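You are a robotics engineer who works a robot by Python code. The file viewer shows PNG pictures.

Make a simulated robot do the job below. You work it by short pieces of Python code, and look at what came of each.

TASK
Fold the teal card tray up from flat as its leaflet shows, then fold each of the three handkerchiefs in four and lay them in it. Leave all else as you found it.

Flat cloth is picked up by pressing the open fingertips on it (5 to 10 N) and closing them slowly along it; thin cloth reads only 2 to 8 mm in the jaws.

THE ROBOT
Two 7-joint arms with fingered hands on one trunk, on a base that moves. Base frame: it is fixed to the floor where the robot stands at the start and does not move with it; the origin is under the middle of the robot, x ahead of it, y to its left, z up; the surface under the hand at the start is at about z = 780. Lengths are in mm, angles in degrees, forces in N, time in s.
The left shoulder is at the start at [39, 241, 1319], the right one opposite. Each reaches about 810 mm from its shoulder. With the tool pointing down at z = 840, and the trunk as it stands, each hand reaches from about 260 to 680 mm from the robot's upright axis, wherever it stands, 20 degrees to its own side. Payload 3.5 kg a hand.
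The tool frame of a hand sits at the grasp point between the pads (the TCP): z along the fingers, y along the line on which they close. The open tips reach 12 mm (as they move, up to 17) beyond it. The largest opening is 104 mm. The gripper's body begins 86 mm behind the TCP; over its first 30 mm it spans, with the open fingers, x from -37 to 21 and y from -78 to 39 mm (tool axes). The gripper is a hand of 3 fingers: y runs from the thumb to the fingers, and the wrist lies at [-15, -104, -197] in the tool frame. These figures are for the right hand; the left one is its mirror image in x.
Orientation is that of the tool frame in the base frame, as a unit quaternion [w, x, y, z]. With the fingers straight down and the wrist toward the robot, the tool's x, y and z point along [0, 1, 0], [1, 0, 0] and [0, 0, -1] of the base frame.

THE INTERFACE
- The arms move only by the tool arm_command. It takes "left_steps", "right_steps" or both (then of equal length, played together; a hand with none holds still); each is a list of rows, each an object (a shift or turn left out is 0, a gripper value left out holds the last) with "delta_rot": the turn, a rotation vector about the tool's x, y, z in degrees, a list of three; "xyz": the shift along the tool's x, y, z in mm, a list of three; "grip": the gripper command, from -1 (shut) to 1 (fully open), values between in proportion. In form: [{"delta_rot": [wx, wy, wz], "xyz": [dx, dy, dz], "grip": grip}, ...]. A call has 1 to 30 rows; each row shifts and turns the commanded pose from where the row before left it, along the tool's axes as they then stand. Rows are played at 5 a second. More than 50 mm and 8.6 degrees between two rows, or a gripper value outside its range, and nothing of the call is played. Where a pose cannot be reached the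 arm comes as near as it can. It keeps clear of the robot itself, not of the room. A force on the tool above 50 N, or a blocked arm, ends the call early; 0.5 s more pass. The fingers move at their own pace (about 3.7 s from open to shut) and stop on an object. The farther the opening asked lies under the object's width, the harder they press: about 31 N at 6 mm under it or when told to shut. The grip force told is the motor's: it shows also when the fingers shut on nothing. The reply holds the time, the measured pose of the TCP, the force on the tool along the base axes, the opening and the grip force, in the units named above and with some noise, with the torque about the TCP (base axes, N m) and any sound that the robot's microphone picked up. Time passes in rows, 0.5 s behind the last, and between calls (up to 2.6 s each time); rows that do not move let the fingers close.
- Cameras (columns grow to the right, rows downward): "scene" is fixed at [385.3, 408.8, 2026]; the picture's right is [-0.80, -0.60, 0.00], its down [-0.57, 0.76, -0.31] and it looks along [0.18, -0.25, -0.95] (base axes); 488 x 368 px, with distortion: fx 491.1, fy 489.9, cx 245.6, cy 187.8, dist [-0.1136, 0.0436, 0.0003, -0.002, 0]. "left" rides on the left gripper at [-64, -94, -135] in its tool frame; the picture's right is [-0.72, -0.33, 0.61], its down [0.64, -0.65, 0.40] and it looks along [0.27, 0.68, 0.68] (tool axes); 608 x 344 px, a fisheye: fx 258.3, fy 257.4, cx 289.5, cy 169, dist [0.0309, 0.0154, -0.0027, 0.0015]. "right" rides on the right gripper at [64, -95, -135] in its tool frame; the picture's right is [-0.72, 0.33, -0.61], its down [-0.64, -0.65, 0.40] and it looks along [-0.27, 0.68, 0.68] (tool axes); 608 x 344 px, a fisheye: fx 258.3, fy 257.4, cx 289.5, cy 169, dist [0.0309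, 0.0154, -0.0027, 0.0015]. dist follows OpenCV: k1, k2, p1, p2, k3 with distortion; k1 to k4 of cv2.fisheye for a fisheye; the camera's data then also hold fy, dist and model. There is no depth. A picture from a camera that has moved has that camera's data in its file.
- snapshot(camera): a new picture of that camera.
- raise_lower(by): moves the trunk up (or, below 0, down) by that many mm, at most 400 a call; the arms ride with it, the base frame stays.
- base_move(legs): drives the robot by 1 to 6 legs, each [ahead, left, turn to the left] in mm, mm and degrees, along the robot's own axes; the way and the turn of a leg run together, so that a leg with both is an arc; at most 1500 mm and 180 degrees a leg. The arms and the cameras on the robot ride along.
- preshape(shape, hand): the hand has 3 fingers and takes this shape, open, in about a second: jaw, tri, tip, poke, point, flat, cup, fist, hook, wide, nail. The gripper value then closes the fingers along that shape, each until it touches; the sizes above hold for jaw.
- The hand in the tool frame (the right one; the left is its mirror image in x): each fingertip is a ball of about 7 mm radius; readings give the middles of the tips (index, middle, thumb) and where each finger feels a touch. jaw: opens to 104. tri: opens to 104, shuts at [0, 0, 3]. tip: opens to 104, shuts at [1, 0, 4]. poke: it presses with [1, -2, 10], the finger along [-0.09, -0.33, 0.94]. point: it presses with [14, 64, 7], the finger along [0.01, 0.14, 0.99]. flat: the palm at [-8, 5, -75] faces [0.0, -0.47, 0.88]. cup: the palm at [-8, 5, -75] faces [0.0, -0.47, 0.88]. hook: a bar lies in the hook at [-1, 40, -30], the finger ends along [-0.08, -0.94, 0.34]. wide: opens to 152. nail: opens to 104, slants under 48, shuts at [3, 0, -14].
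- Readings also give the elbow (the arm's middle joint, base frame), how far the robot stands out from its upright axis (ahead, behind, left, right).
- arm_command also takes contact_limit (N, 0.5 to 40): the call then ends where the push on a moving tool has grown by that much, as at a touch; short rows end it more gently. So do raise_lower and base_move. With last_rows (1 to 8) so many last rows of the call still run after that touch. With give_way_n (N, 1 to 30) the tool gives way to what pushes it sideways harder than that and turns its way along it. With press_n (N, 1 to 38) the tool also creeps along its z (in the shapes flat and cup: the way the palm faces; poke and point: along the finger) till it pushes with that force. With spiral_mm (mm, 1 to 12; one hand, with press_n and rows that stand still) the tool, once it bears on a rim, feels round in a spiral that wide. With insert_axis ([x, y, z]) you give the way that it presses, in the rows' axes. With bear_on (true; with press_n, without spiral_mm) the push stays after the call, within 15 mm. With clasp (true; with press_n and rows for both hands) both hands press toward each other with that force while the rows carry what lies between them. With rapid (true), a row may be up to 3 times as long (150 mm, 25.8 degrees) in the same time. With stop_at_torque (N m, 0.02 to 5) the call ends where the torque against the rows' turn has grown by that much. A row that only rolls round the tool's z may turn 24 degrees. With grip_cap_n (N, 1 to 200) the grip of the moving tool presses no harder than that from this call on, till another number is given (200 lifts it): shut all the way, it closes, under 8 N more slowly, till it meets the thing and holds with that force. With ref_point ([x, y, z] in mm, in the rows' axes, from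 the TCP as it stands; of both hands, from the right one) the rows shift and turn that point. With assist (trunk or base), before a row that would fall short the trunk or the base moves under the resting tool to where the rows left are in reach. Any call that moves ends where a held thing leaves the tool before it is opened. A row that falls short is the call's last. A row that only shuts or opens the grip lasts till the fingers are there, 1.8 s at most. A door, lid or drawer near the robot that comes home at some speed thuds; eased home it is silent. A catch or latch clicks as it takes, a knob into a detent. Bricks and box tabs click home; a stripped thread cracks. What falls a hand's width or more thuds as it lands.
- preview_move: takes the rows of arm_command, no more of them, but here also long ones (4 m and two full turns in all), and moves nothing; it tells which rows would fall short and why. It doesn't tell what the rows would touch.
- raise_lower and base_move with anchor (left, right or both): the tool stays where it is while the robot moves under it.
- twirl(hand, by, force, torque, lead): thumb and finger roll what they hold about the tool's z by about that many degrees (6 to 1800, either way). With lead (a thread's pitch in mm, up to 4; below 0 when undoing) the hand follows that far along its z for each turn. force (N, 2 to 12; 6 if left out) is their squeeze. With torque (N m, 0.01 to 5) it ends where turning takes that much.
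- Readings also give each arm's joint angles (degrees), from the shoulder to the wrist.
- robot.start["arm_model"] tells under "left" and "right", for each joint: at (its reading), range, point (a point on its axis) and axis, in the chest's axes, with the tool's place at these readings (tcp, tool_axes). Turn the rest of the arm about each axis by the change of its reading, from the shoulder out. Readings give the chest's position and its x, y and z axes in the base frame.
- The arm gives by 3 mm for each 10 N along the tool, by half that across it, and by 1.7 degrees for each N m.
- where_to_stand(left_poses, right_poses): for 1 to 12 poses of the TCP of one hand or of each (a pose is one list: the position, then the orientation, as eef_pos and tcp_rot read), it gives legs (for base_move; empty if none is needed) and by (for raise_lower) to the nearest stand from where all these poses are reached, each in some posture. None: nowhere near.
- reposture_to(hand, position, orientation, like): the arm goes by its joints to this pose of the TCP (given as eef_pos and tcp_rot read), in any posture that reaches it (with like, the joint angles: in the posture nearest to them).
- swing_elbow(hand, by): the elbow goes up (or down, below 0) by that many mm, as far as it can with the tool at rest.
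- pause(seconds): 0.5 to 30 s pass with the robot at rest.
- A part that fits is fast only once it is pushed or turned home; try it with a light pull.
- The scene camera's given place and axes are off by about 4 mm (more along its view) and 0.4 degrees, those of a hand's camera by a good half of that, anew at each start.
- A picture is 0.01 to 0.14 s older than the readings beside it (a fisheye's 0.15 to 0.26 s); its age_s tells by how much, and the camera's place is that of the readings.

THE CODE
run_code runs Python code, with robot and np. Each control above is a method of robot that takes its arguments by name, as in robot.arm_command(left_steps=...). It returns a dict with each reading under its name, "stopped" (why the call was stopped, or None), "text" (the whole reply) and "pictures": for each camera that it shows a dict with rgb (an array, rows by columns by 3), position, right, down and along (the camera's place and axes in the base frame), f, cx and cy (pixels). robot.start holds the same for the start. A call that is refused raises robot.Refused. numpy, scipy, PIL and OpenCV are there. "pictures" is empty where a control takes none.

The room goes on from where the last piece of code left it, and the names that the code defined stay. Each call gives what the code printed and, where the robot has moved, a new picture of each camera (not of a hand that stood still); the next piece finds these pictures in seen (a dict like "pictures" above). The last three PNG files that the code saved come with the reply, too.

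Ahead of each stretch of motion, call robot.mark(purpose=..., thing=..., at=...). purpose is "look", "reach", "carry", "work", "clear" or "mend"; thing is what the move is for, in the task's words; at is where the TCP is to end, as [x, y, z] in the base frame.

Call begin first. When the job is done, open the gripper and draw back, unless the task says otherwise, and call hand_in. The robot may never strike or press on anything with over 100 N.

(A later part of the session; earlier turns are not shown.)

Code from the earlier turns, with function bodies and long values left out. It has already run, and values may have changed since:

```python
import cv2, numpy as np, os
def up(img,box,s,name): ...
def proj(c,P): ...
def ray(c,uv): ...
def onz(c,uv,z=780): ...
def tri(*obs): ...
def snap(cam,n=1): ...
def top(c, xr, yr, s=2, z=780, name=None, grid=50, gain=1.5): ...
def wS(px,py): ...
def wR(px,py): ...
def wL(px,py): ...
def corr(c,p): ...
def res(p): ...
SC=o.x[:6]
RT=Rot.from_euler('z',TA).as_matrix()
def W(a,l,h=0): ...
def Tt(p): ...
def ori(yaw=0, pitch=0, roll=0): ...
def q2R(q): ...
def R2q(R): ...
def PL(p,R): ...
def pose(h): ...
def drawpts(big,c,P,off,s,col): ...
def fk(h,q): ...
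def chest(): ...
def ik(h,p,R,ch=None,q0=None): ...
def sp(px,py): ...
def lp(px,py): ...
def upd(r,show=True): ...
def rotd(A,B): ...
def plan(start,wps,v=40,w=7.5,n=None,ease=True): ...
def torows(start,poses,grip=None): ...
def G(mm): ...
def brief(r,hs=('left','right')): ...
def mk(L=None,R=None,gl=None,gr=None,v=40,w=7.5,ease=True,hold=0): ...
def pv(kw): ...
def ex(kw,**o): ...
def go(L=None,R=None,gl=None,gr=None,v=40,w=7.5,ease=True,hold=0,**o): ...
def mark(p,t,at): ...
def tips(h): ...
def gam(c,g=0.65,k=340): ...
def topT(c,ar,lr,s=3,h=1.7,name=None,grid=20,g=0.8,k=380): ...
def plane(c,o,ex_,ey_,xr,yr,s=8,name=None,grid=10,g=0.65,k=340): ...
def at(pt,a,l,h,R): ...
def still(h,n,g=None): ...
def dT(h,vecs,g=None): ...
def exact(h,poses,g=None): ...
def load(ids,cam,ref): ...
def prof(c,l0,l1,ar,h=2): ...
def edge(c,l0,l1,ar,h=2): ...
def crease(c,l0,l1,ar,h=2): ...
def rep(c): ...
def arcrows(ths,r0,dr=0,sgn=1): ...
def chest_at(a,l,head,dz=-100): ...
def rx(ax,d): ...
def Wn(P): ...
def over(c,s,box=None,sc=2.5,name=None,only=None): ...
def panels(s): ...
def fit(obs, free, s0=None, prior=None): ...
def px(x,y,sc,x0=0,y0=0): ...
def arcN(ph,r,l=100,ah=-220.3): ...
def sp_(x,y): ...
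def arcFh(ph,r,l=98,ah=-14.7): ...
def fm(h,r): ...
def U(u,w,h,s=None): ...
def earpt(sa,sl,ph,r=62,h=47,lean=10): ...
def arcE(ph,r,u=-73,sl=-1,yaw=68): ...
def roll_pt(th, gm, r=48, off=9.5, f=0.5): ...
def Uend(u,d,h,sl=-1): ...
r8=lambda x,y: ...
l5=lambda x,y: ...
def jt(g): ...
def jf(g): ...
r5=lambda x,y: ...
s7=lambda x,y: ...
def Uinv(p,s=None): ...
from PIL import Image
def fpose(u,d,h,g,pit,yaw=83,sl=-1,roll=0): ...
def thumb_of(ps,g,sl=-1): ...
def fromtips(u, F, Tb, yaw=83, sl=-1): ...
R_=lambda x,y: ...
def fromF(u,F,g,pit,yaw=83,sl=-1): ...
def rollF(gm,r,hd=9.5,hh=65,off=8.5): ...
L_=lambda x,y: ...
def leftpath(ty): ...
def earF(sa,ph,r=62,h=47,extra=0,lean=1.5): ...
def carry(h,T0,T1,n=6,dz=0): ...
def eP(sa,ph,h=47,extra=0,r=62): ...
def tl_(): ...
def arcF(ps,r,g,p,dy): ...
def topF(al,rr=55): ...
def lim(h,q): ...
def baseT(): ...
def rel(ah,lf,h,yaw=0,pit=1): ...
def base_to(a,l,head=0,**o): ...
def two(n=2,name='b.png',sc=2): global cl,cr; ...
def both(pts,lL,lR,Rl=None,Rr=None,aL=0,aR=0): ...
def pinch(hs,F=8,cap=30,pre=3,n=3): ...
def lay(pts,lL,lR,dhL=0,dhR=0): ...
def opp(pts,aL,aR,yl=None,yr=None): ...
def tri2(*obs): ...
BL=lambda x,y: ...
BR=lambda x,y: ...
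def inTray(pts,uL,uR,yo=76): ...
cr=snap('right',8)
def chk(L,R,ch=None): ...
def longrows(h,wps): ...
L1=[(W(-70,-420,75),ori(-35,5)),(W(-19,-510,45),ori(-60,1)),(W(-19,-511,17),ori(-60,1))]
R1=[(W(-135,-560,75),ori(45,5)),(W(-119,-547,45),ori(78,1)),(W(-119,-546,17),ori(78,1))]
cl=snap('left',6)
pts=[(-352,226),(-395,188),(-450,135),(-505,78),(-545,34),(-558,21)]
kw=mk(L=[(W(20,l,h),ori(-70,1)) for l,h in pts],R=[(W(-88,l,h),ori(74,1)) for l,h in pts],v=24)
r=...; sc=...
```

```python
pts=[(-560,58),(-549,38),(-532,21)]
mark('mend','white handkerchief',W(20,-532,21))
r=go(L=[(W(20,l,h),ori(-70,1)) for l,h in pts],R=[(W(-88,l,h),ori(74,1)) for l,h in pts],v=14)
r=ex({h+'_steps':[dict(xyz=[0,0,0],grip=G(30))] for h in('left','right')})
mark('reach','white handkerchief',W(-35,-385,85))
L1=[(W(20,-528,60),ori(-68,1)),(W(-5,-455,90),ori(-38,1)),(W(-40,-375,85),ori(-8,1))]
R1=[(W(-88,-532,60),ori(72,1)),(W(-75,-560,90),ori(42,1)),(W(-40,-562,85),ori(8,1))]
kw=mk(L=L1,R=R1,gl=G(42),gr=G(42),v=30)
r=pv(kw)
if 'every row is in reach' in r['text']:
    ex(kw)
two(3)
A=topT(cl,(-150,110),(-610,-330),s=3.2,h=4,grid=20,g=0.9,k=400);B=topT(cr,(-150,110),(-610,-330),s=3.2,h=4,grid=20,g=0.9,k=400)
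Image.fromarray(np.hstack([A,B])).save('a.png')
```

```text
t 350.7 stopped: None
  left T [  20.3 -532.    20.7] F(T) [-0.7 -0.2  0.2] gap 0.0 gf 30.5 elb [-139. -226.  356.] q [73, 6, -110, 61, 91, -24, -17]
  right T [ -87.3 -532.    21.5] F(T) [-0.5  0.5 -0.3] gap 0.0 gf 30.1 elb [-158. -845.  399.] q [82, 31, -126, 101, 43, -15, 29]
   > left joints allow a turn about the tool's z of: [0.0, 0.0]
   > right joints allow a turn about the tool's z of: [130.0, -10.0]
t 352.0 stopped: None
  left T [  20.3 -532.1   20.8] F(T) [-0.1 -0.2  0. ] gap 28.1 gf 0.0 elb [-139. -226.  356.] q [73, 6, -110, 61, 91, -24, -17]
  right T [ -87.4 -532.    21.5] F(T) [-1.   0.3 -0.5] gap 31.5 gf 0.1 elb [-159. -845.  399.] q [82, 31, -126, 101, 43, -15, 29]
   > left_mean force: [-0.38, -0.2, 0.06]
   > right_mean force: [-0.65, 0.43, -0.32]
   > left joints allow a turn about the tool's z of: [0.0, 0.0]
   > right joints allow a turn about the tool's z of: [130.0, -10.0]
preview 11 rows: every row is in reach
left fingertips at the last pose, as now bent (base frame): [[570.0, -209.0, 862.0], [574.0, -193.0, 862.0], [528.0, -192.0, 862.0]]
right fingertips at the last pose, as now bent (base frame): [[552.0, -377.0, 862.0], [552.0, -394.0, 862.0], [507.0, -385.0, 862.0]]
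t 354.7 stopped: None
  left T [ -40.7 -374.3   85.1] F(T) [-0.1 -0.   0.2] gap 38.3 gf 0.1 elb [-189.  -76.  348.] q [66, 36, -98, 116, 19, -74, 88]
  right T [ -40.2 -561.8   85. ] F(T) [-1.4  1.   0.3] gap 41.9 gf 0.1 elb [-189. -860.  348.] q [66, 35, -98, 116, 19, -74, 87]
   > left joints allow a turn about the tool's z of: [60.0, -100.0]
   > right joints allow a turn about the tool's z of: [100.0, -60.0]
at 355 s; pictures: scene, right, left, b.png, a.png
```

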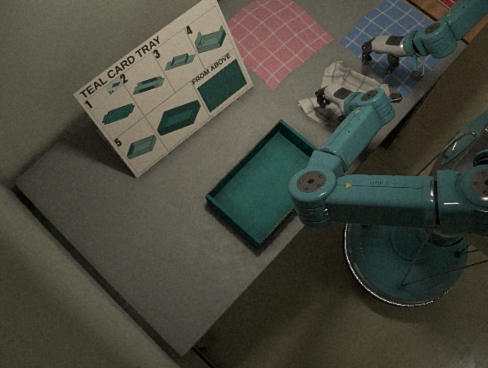

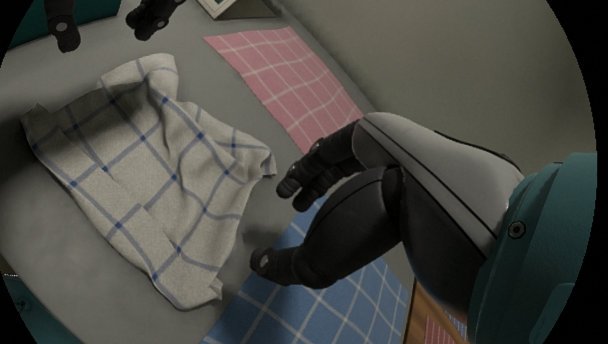

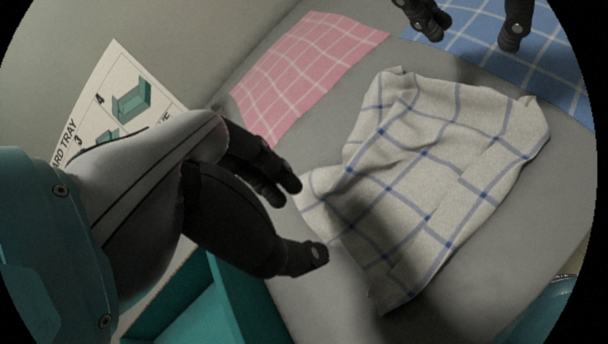

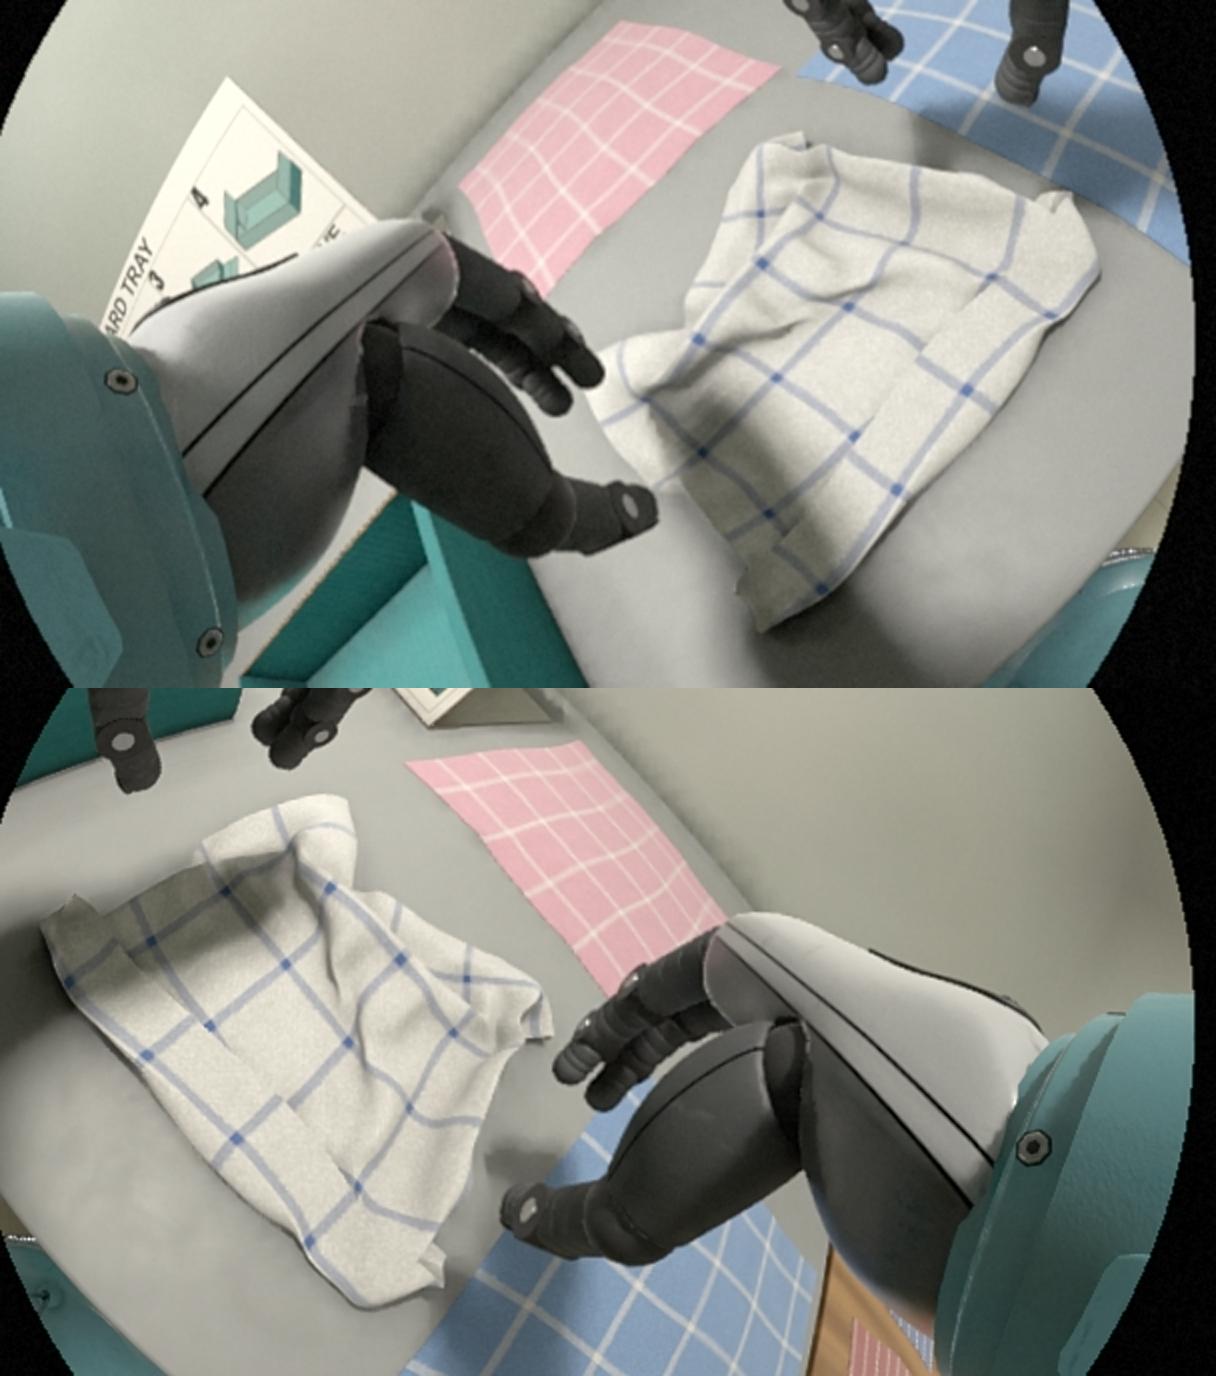

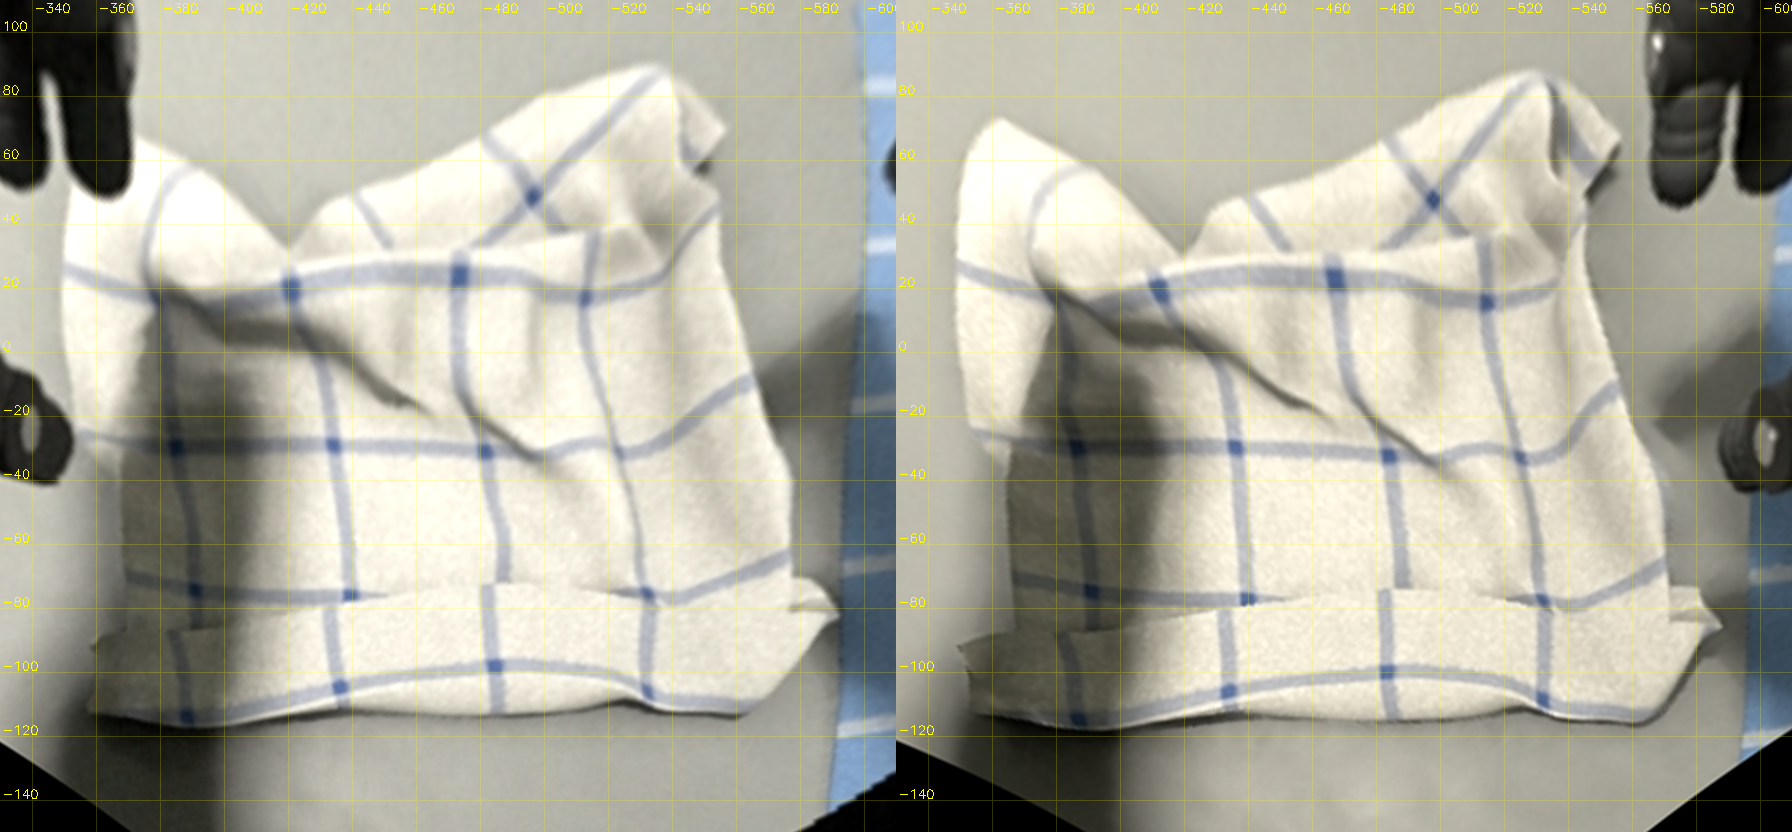

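```python
L1=[(W(10,-372,80),ori(-40,1)),(W(38,-376,48),ori(-74,1)),(W(38,-376,17),ori(-74,1))]
R1=[(W(-85,-500,85),ori(45,1)),(W(-92,-400,50),ori(78,1)),(W(-92,-395,17),ori(78,1))]
kw=mk(L=L1,R=R1,gl=G(40),gr=G(40),v=30)
r=pv(kw)
pts=[(-400,70),(-460,150),(-535,235),(-562,252),(-540,228),(-495,188),(-435,125),(-378,62),(-345,26)]
Lw=L1[1:]+[(W(32,l,h),ori(-68,1)) for l,h in pts];Rw=R1[1:]+[(W(-94,l,h),ori(76,1)) for l,h in pts]
r2=robot.preview_move(left_steps=longrows('left',Lw),right_steps=longrows('right',Rw));print(r2['text'][:900])
if 'every row is in reach' in r['text'] and 'every row is in reach' in r2['text']:
    mark('mend','white handkerchief',W(38,-376,17))
    r=ex(kw)
    if not r['stopped']:
        r=pinch(['left','right'],F=7)
    if not r['stopped']:
        mark('mend','white handkerchief',W(32,-562,252))
        r=go(L=[(W(36,-390,70),ori(-72,1))]+Lw[3:6],R=[(W(-92,-402,70),ori(77,1))]+Rw[3:6],v=28)
    two(3)
```

```text
preview 12 rows: every row is in reach
left fingertips at the last pose, as now bent (base frame): [[627.0, -237.0, 794.0], [644.0, -234.0, 794.0], [623.0, -180.0, 794.0]]
right fingertips at the last pose, as now bent (base frame): [[500.0, -184.0, 794.0], [516.0, -189.0, 794.0], [488.0, -240.0, 794.0]]
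every row is in reach
left fingertips at the last pose, as now bent (base frame): [[627.0, -206.0, 803.0], [644.0, -201.0, 803.0], [618.0, -149.0, 803.0]]
right fingertips at the last pose, as now bent (base frame): [[505.0, -134.0, 803.0], [521.0, -140.0, 803.0], [490.0, -190.0, 803.0]]
t 357.5 stopped: None
  left T [  37.9 -376.4   17.2] F(T) [ 0.  -0.3  0.5] gap 38.3 gf 0.0 elb [-160. -117.  361.] q [72, 27, -105, 67, 115, -29, -55]
  right T [ -91.7 -394.7   16.1] F(T) [-0.6  0.4  1.1] gap 40.9 gf 0.1 elb [-134. -731.  371.] q [77, 9, -121, 86, 53, -20, 25]
   > left joints allow a turn about the tool's z of: [40.0, -10.0]
   > right joints allow a turn about the tool's z of: [110.0, 0.0]
t 361.2 stopped: None
  left T [  38.5 -377.5   12.4] F(T) [-0.5  0.7  7.1] gap 0.0 gf 30.2 elb [-161. -120.  356.] q [71, 26, -104, 66, 115, -29, -56]
  right T [ -91.3 -393.7   12.5] F(T) [-0.3  1.1  7.2] gap 0.0 gf 30.0 elb [-135. -729.  369.] q [77, 8, -121, 85, 53, -20, 25]
   > left_mean force: [-0.4, 0.76, 6.09]
   > left_touch: [-, -, [-3.5, -13.8, 12.0]]
   > right_mean force: [-0.6, 0.29, 6.13]
   > left joints allow a turn about the tool's z of: [40.0, -10.0]
   > right joints allow a turn about the tool's z of: [110.0, 0.0]
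left [[-5.9, 1.8, 4.2], [11.9, 0.1, 4.4], [0.0, -9.3, 4.2]]
right [[5.7, 1.4, 4.5], [-10.0, 1.4, 3.0], [-1.7, -9.6, 3.4]]
t 364.3 stopped: None
  left T [  31.7 -561.4  248.7] F(T) [ 0.  -0.3  0.1] gap 0.0 gf 30.2 elb [-117. -219.  526.] q [107, 7, -113, 80, 106, -34, 1]
  right T [ -94.4 -562.1  249.1] F(T) [-0.5  1.6 -0.6] gap 0.0 gf 29.7 elb [-202. -913.  545.] q [117, 47, -122, 126, 95, -31, -2]
   > left joints allow a turn about the tool's z of: [50.0, -10.0]
   > right joints allow a turn about the tool's z of: [0.0, -100.0]
at 365 s; pictures: scene, right, left, b.png
```

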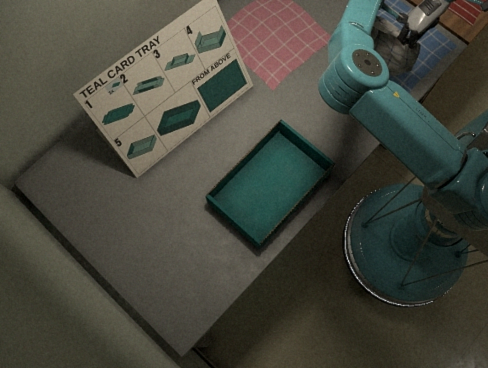

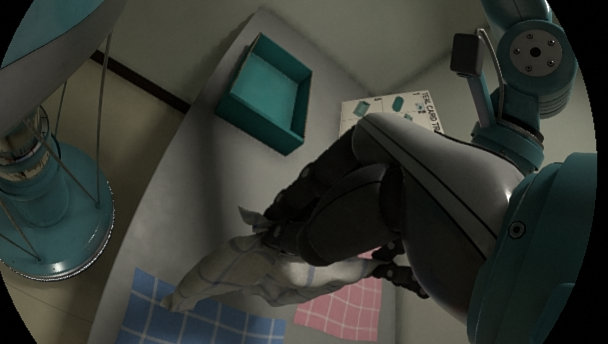

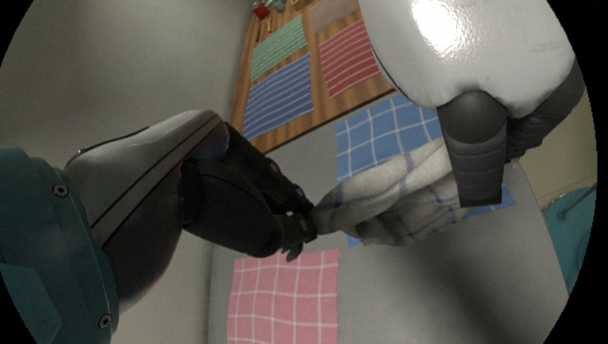

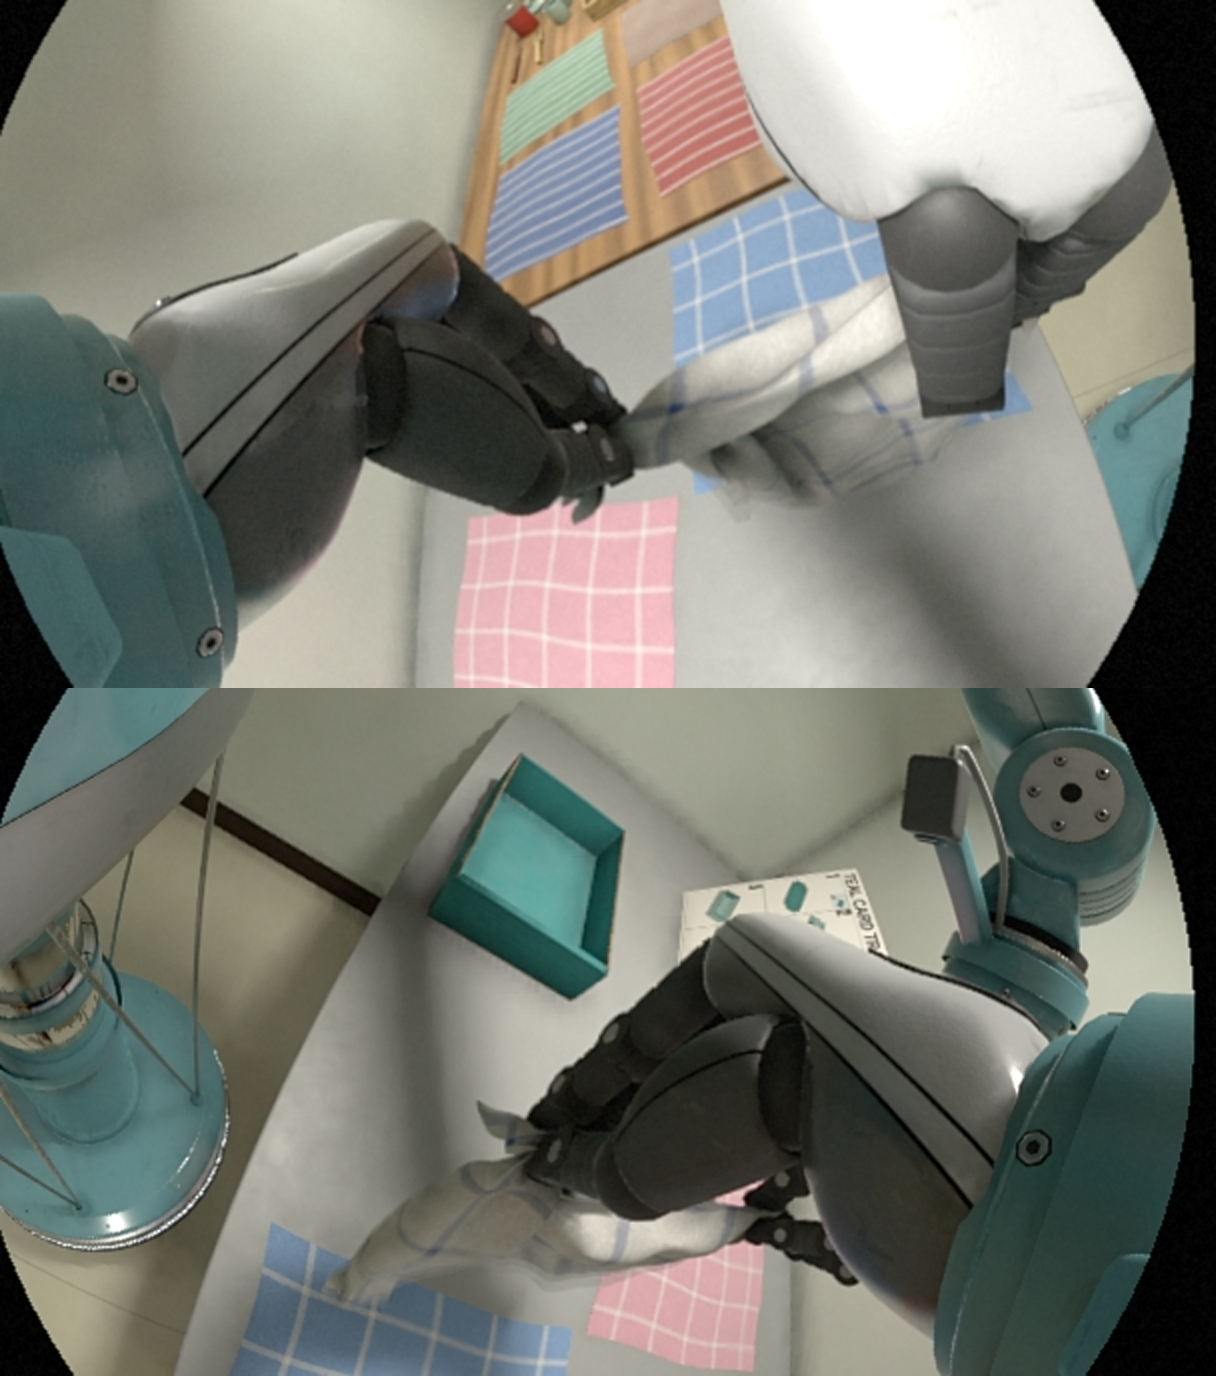

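```python
cl=snap('left',4);cr=snap('right',4)
A=cv2.resize(gam(cl,0.7,380)[120:280,290:540],None,fx=5,fy=5,interpolation=cv2.INTER_CUBIC)
B=cv2.resize(gam(cr,0.7,380)[184:344,150:400],None,fx=5,fy=5,interpolation=cv2.INTER_CUBIC)
Image.fromarray(np.vstack([A,B])).save('b.png')
```

```text
at 366 s; pictures: b.png
```

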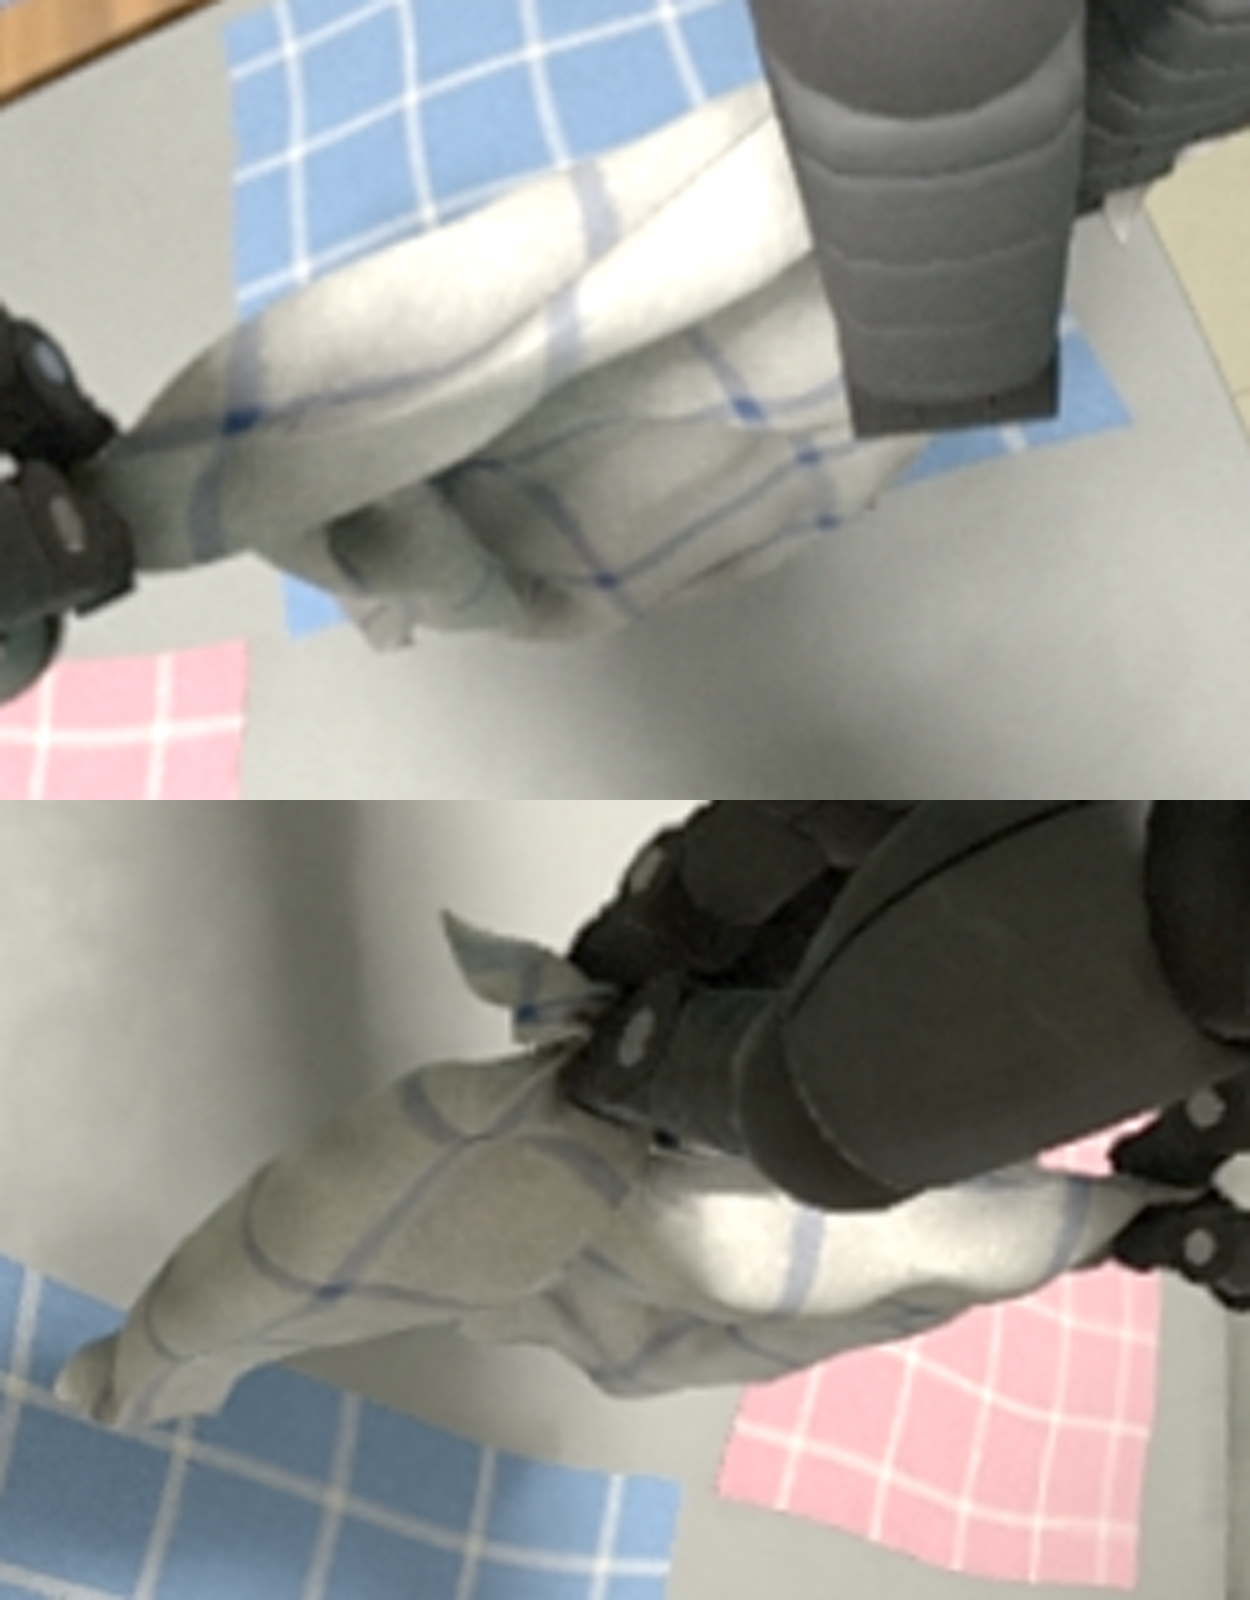

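```python
pts=[(-535,230),(-490,190),(-432,130),(-375,68),(-345,44),(-347,26)]
mark('mend','white handkerchief',W(32,-347,26))
r=go(L=[(W(32,l,h),ori(-68,1)) for l,h in pts],R=[(W(-94,l,h),ori(76,1)) for l,h in pts],v=22)
r=ex({h+'_steps':[dict(xyz=[0,0,0],grip=G(28))] for h in('left','right')})
mark('reach','white handkerchief',W(-40,-358,85))
L1=[(W(32,-348,62),ori(-66,1)),(W(5,-350,90),ori(-42,1)),(W(-40,-358,85),ori(-8,1))]
R1=[(W(-94,-356,62),ori(74,1)),(W(-85,-470,90),ori(48,1)),(W(-40,-548,85),ori(8,1))]
kw=mk(L=L1,R=R1,gl=G(40),gr=G(40),v=30)
r=pv(kw)
if 'every row is in reach' in r['text']:
    ex(kw)
def tops(ar,lr,s=3.2,h=4,n=3,name='a.png'):
    global cl,cr
    cl=snap('left',n);cr=snap('right',n)
    A=topT(cl,ar,lr,s=s,h=h,grid=20,g=0.9,k=400);B=topT(cr,ar,lr,s=s,h=h,grid=20,g=0.9,k=400)
    Image.fromarray(np.hstack([A,B])).save(name)
tops((-160,110),(-600,-310),3.1)
```

```text
t 370.1 stopped: None
  left T [  32.8 -347.1   24.6] F(T) [ 0.  -0.2  0.5] gap 0.0 gf 30.6 elb [-169.  -87.  374.] q [74, 33, -108, 75, 109, -24, -44]
  right T [ -94.  -346.7   26. ] F(T) [-0.3  1.2  0.4] gap 0.0 gf 30.3 elb [-135. -692.  368.] q [76, 2, -118, 82, 52, -24, 30]
   > left joints allow a turn about the tool's z of: [50.0, 0.0]
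   > right joints allow a turn about the tool's z of: [100.0, 0.0]
t 371.4 stopped: None
  left T [  33.  -347.1   24.7] F(T) [ 0.4 -0.1  0.2] gap 28.9 gf 0.0 elb [-169.  -87.  374.] q [74, 33, -108, 75, 109, -24, -44]
  right T [ -94.  -346.7   26.2] F(T) [-0.7  1.1  0.4] gap 28.1 gf 0.1 elb [-135. -693.  368.] q [76, 2, -118, 82, 52, -24, 30]
   > left_mean force: [0.17, -0.14, 0.32]
   > right_mean force: [-0.52, 1.25, 0.48]
   > left joints allow a turn about the tool's z of: [50.0, 0.0]
   > right joints allow a turn about the tool's z of: [100.0, 0.0]
preview 12 rows: every row is in reach
left fingertips at the last pose, as now bent (base frame): [[571.0, -193.0, 862.0], [577.0, -176.0, 862.0], [531.0, -176.0, 862.0]]
right fingertips at the last pose, as now bent (base frame): [[553.0, -363.0, 863.0], [553.0, -380.0, 863.0], [510.0, -371.0, 863.0]]
t 374.3 stopped: None
  left T [ -39.1 -357.8   85.5] F(T) [ 0.5 -0.6  0.1] gap 39.8 gf 0.0 elb [-194.  -63.  356.] q [67, 38, -100, 118, 18, -72, 87]
  right T [ -39.7 -547.7   86.1] F(T) [-0.1  0.5 -0.2] gap 38.9 gf 0.1 elb [-184. -848.  343.] q [66, 33, -98, 115, 18, -76, 87]
   > left joints allow a turn about the tool's z of: [60.0, -100.0]
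   > right joints allow a turn about the tool's z of: [100.0, -60.0]
at 374 s; pictures: scene, right, left, a.png
```

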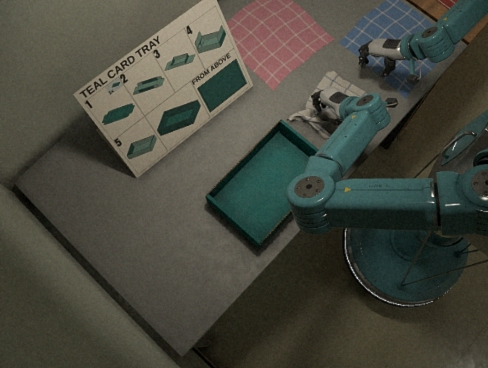

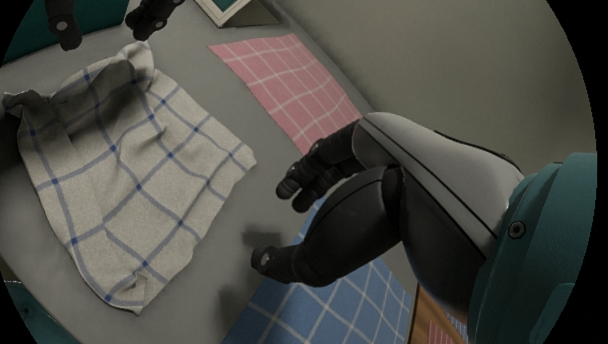

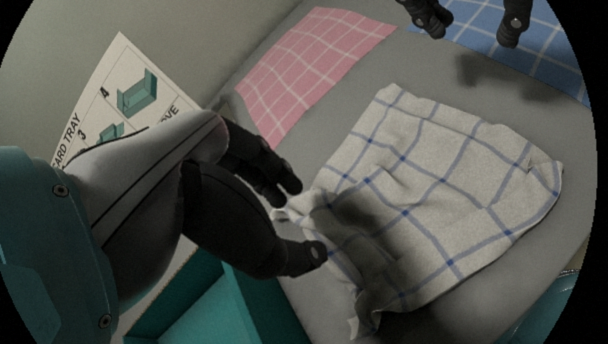

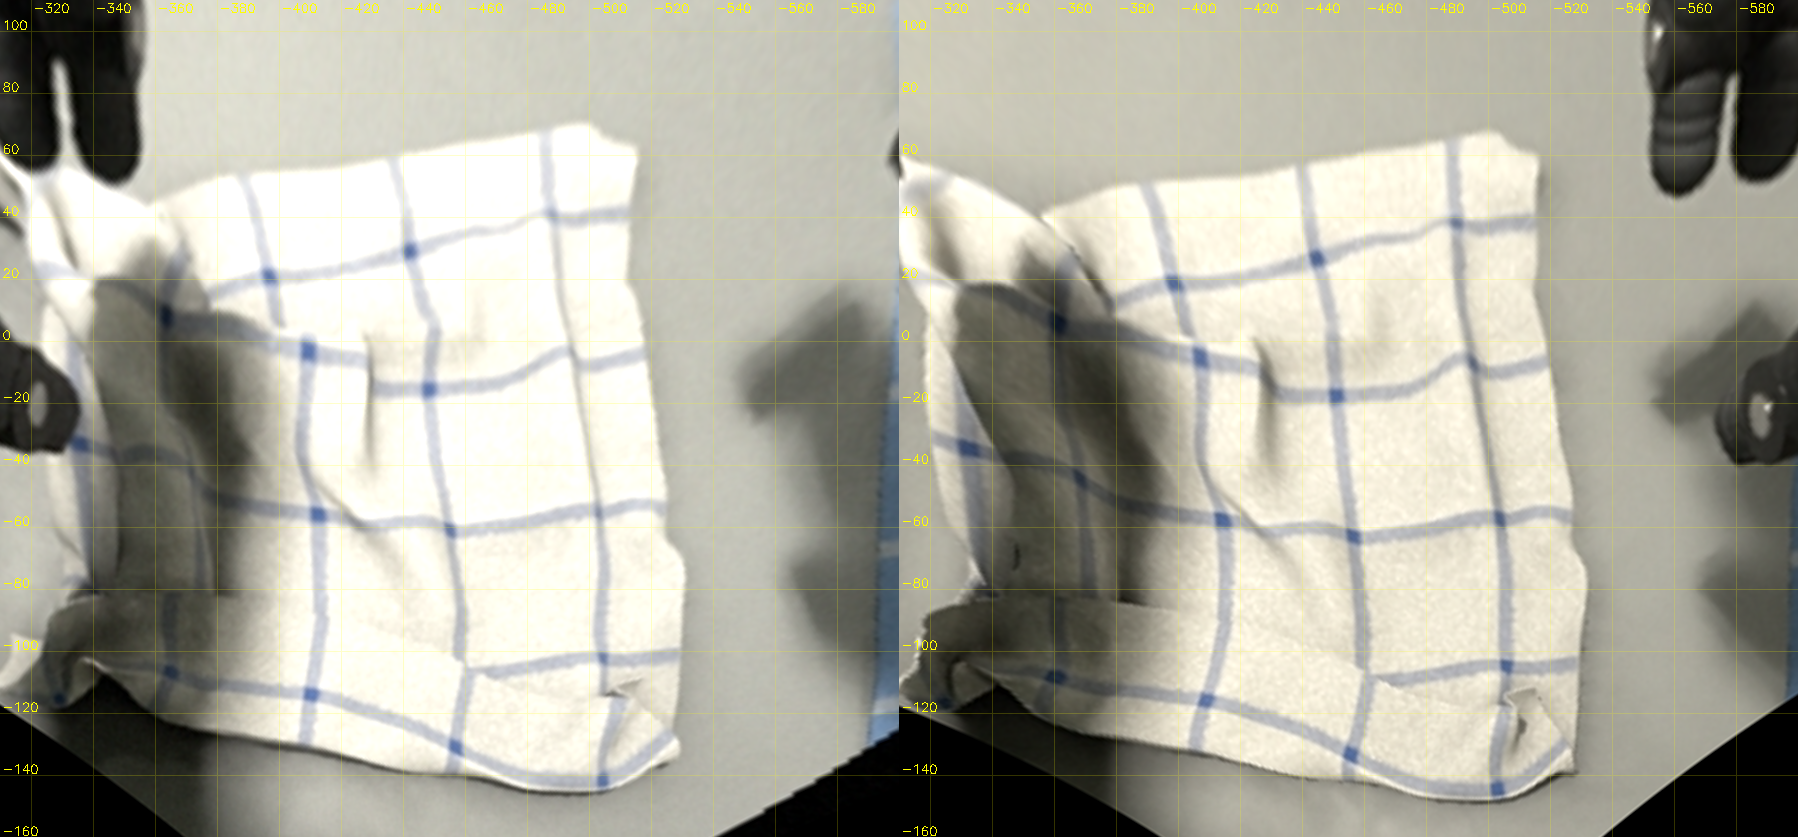

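```python
cl=snap('left',6);cr=snap('right',6)
A=cv2.resize(gam(cl,0.65,380)[170:344,250:430],None,fx=5,fy=5,interpolation=cv2.INTER_CUBIC)
B=cv2.resize(gam(cr,0.65,380)[20:194,0:180],None,fx=5,fy=5,interpolation=cv2.INTER_CUBIC)
Image.fromarray(np.hstack([A,B])).save('b.png')
sc=corr(snap('scene',10),SC)
topT(sc,(-170,110),(-560,-270),s=3.5,h=6,name='a.png',grid=20,g=1.0,k=480)
```

```text
at 374 s; pictures: b.png, a.png
```

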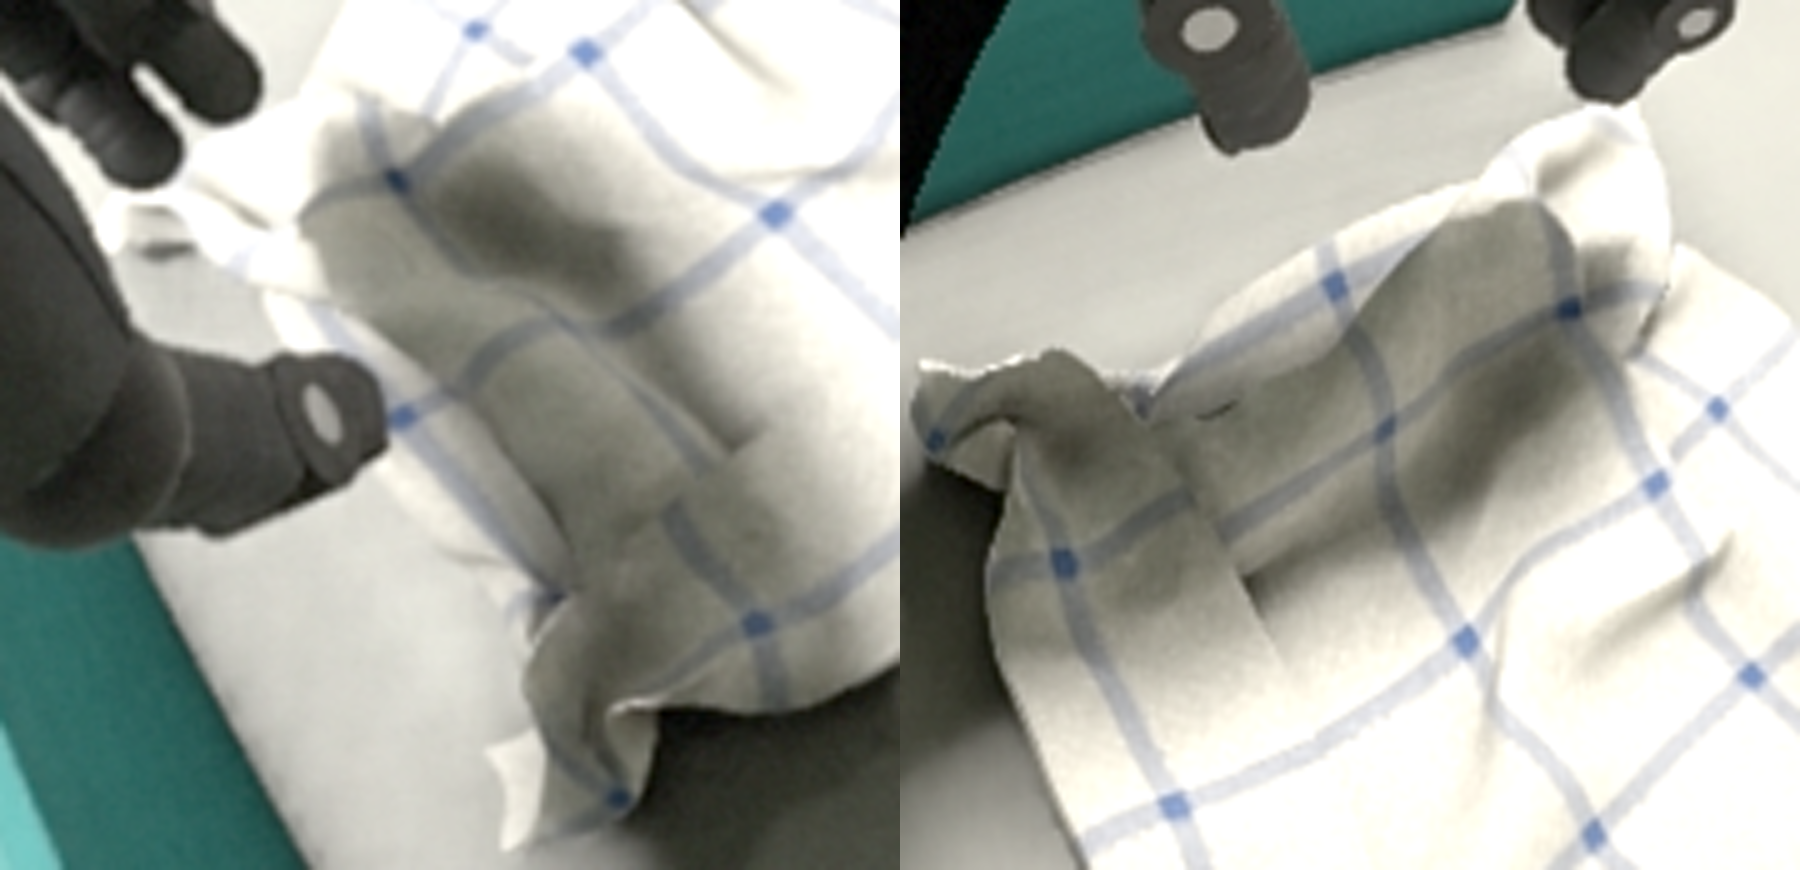

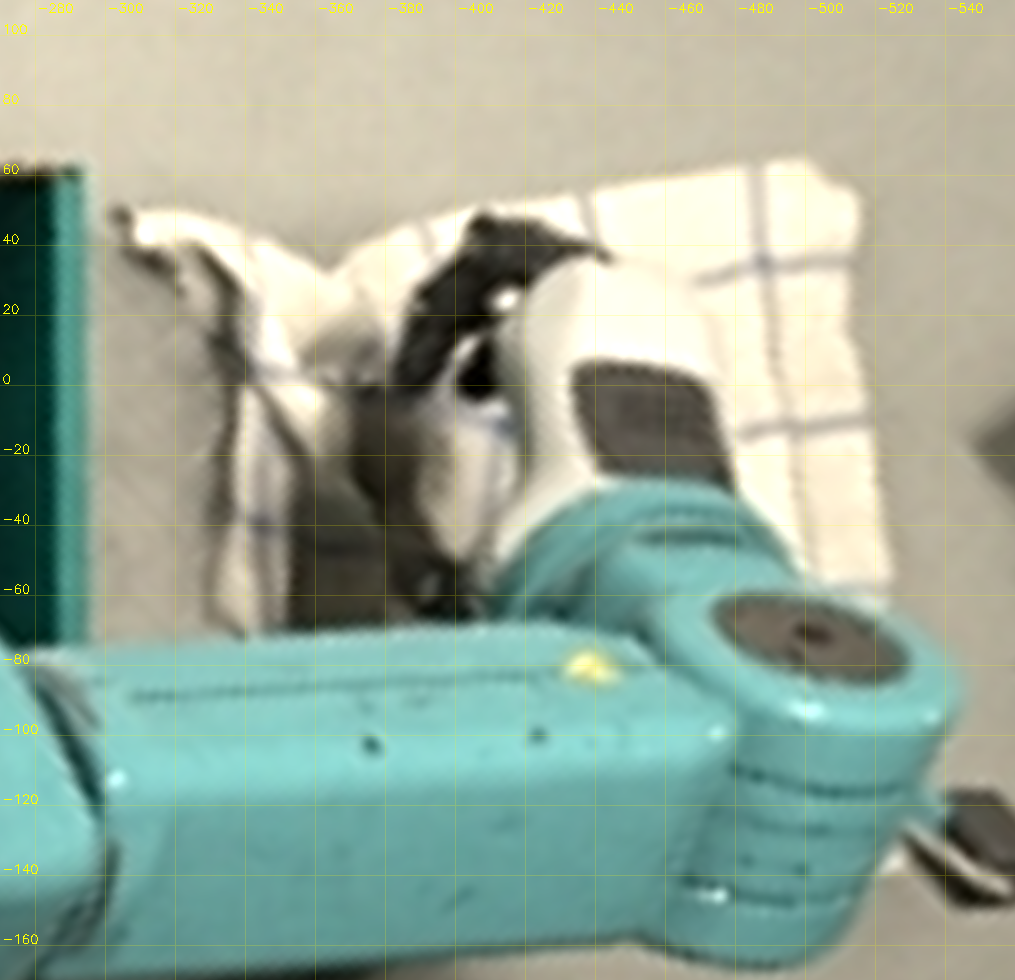

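```python
print(tri2((cl,(443.5,180.5)),(cr,(180,223))))
kw=mk(L=[(W(-42,-345,85),ori(-14,1)),(W(-42,-345,85),ori(-14,1))],R=[(W(-56,-503,48),ori(10,1)),(W(-56,-502,16),ori(10,1))],gl=G(40),gr=G(40),v=25)
r=pv(kw)
if 'every row is in reach' in r['text']:
    mark('reach','white handkerchief',W(-56,-502,16))
    r=ex(kw)
    r=pinch(['right'],F=7)
    mark('mend','white handkerchief',W(-52,-558,22))
    r=go(L=[(W(-42,-352,80),ori(-10,1)),(W(-45,-362,70),ori(-8,1))],R=[(W(-56,-510,22),ori(10,1)),(W(-52,-560,22),ori(8,1))],v=18)
    tops((-160,110),(-600,-310),3.1)
```

```text
(array([  39.1, -510.4, -245.1]), [3.4, 3.4])
preview 5 rows: every row is in reach
left fingertips at the last pose, as now bent (base frame): [[574.0, -183.0, 861.0], [580.0, -168.0, 861.0], [525.0, -159.0, 861.0]]
right fingertips at the last pose, as now bent (base frame): [[547.0, -315.0, 793.0], [548.0, -332.0, 793.0], [493.0, -324.0, 793.0]]
t 375.8 stopped: None
  left T [ -43.3 -344.9   84. ] F(T) [-0.  -0.5  0.2] gap 39.8 gf 0.2 elb [-203.  -44.  365.] q [68, 43, -101, 119, 19, -65, 82]
  right T [ -55.3 -501.2   15.9] F(T) [-0.7  0.1 -0.3] gap 38.9 gf 0.1 elb [-189. -799.  300.] q [58, 23, -101, 102, 11, -71, 90]
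   > left joints allow a turn about the tool's z of: [50.0, -110.0]
   > right joints allow a turn about the tool's z of: [140.0, -70.0]
t 379.1 stopped: None
  right T [ -55.3 -500.6   12.2] F(T) [-1.6  0.6  5.6] gap 0.0 gf 29.8 elb [-190. -798.  298.] q [58, 22, -101, 101, 10, -71, 90]
   > left_mean force: [-0.02, -0.42, 0.41]
   > right_mean force: [-1.72, 0.57, 6.29]
   > right_touch: [-, -, [3.4, -14.3, 12.0]]
   > right joints allow a turn about the tool's z of: [140.0, -70.0]
right [[7.0, 1.0, 4.3], [-10.7, -2.6, 2.9], [-0.6, -10.0, 2.7]]
t 380.5 stopped: None
  left T [ -44.9 -362.4   69.4] F(T) [-0.1 -0.1  0.6] gap 39.8 gf 0.1 elb [-198.  -67.  344.] q [65, 38, -100, 116, 16, -71, 88]
  right T [ -52.5 -561.4   18.8] F(T) [-0.   0.1  0.1] gap 0.0 gf 30.0 elb [-203. -848.  314.] q [59, 33, -101, 108, 10, -69, 90]
   > left joints allow a turn about the tool's z of: [60.0, -100.0]
   > right joints allow a turn about the tool's z of: [120.0, -70.0]
at 381 s; pictures: scene, right, left, a.png
```

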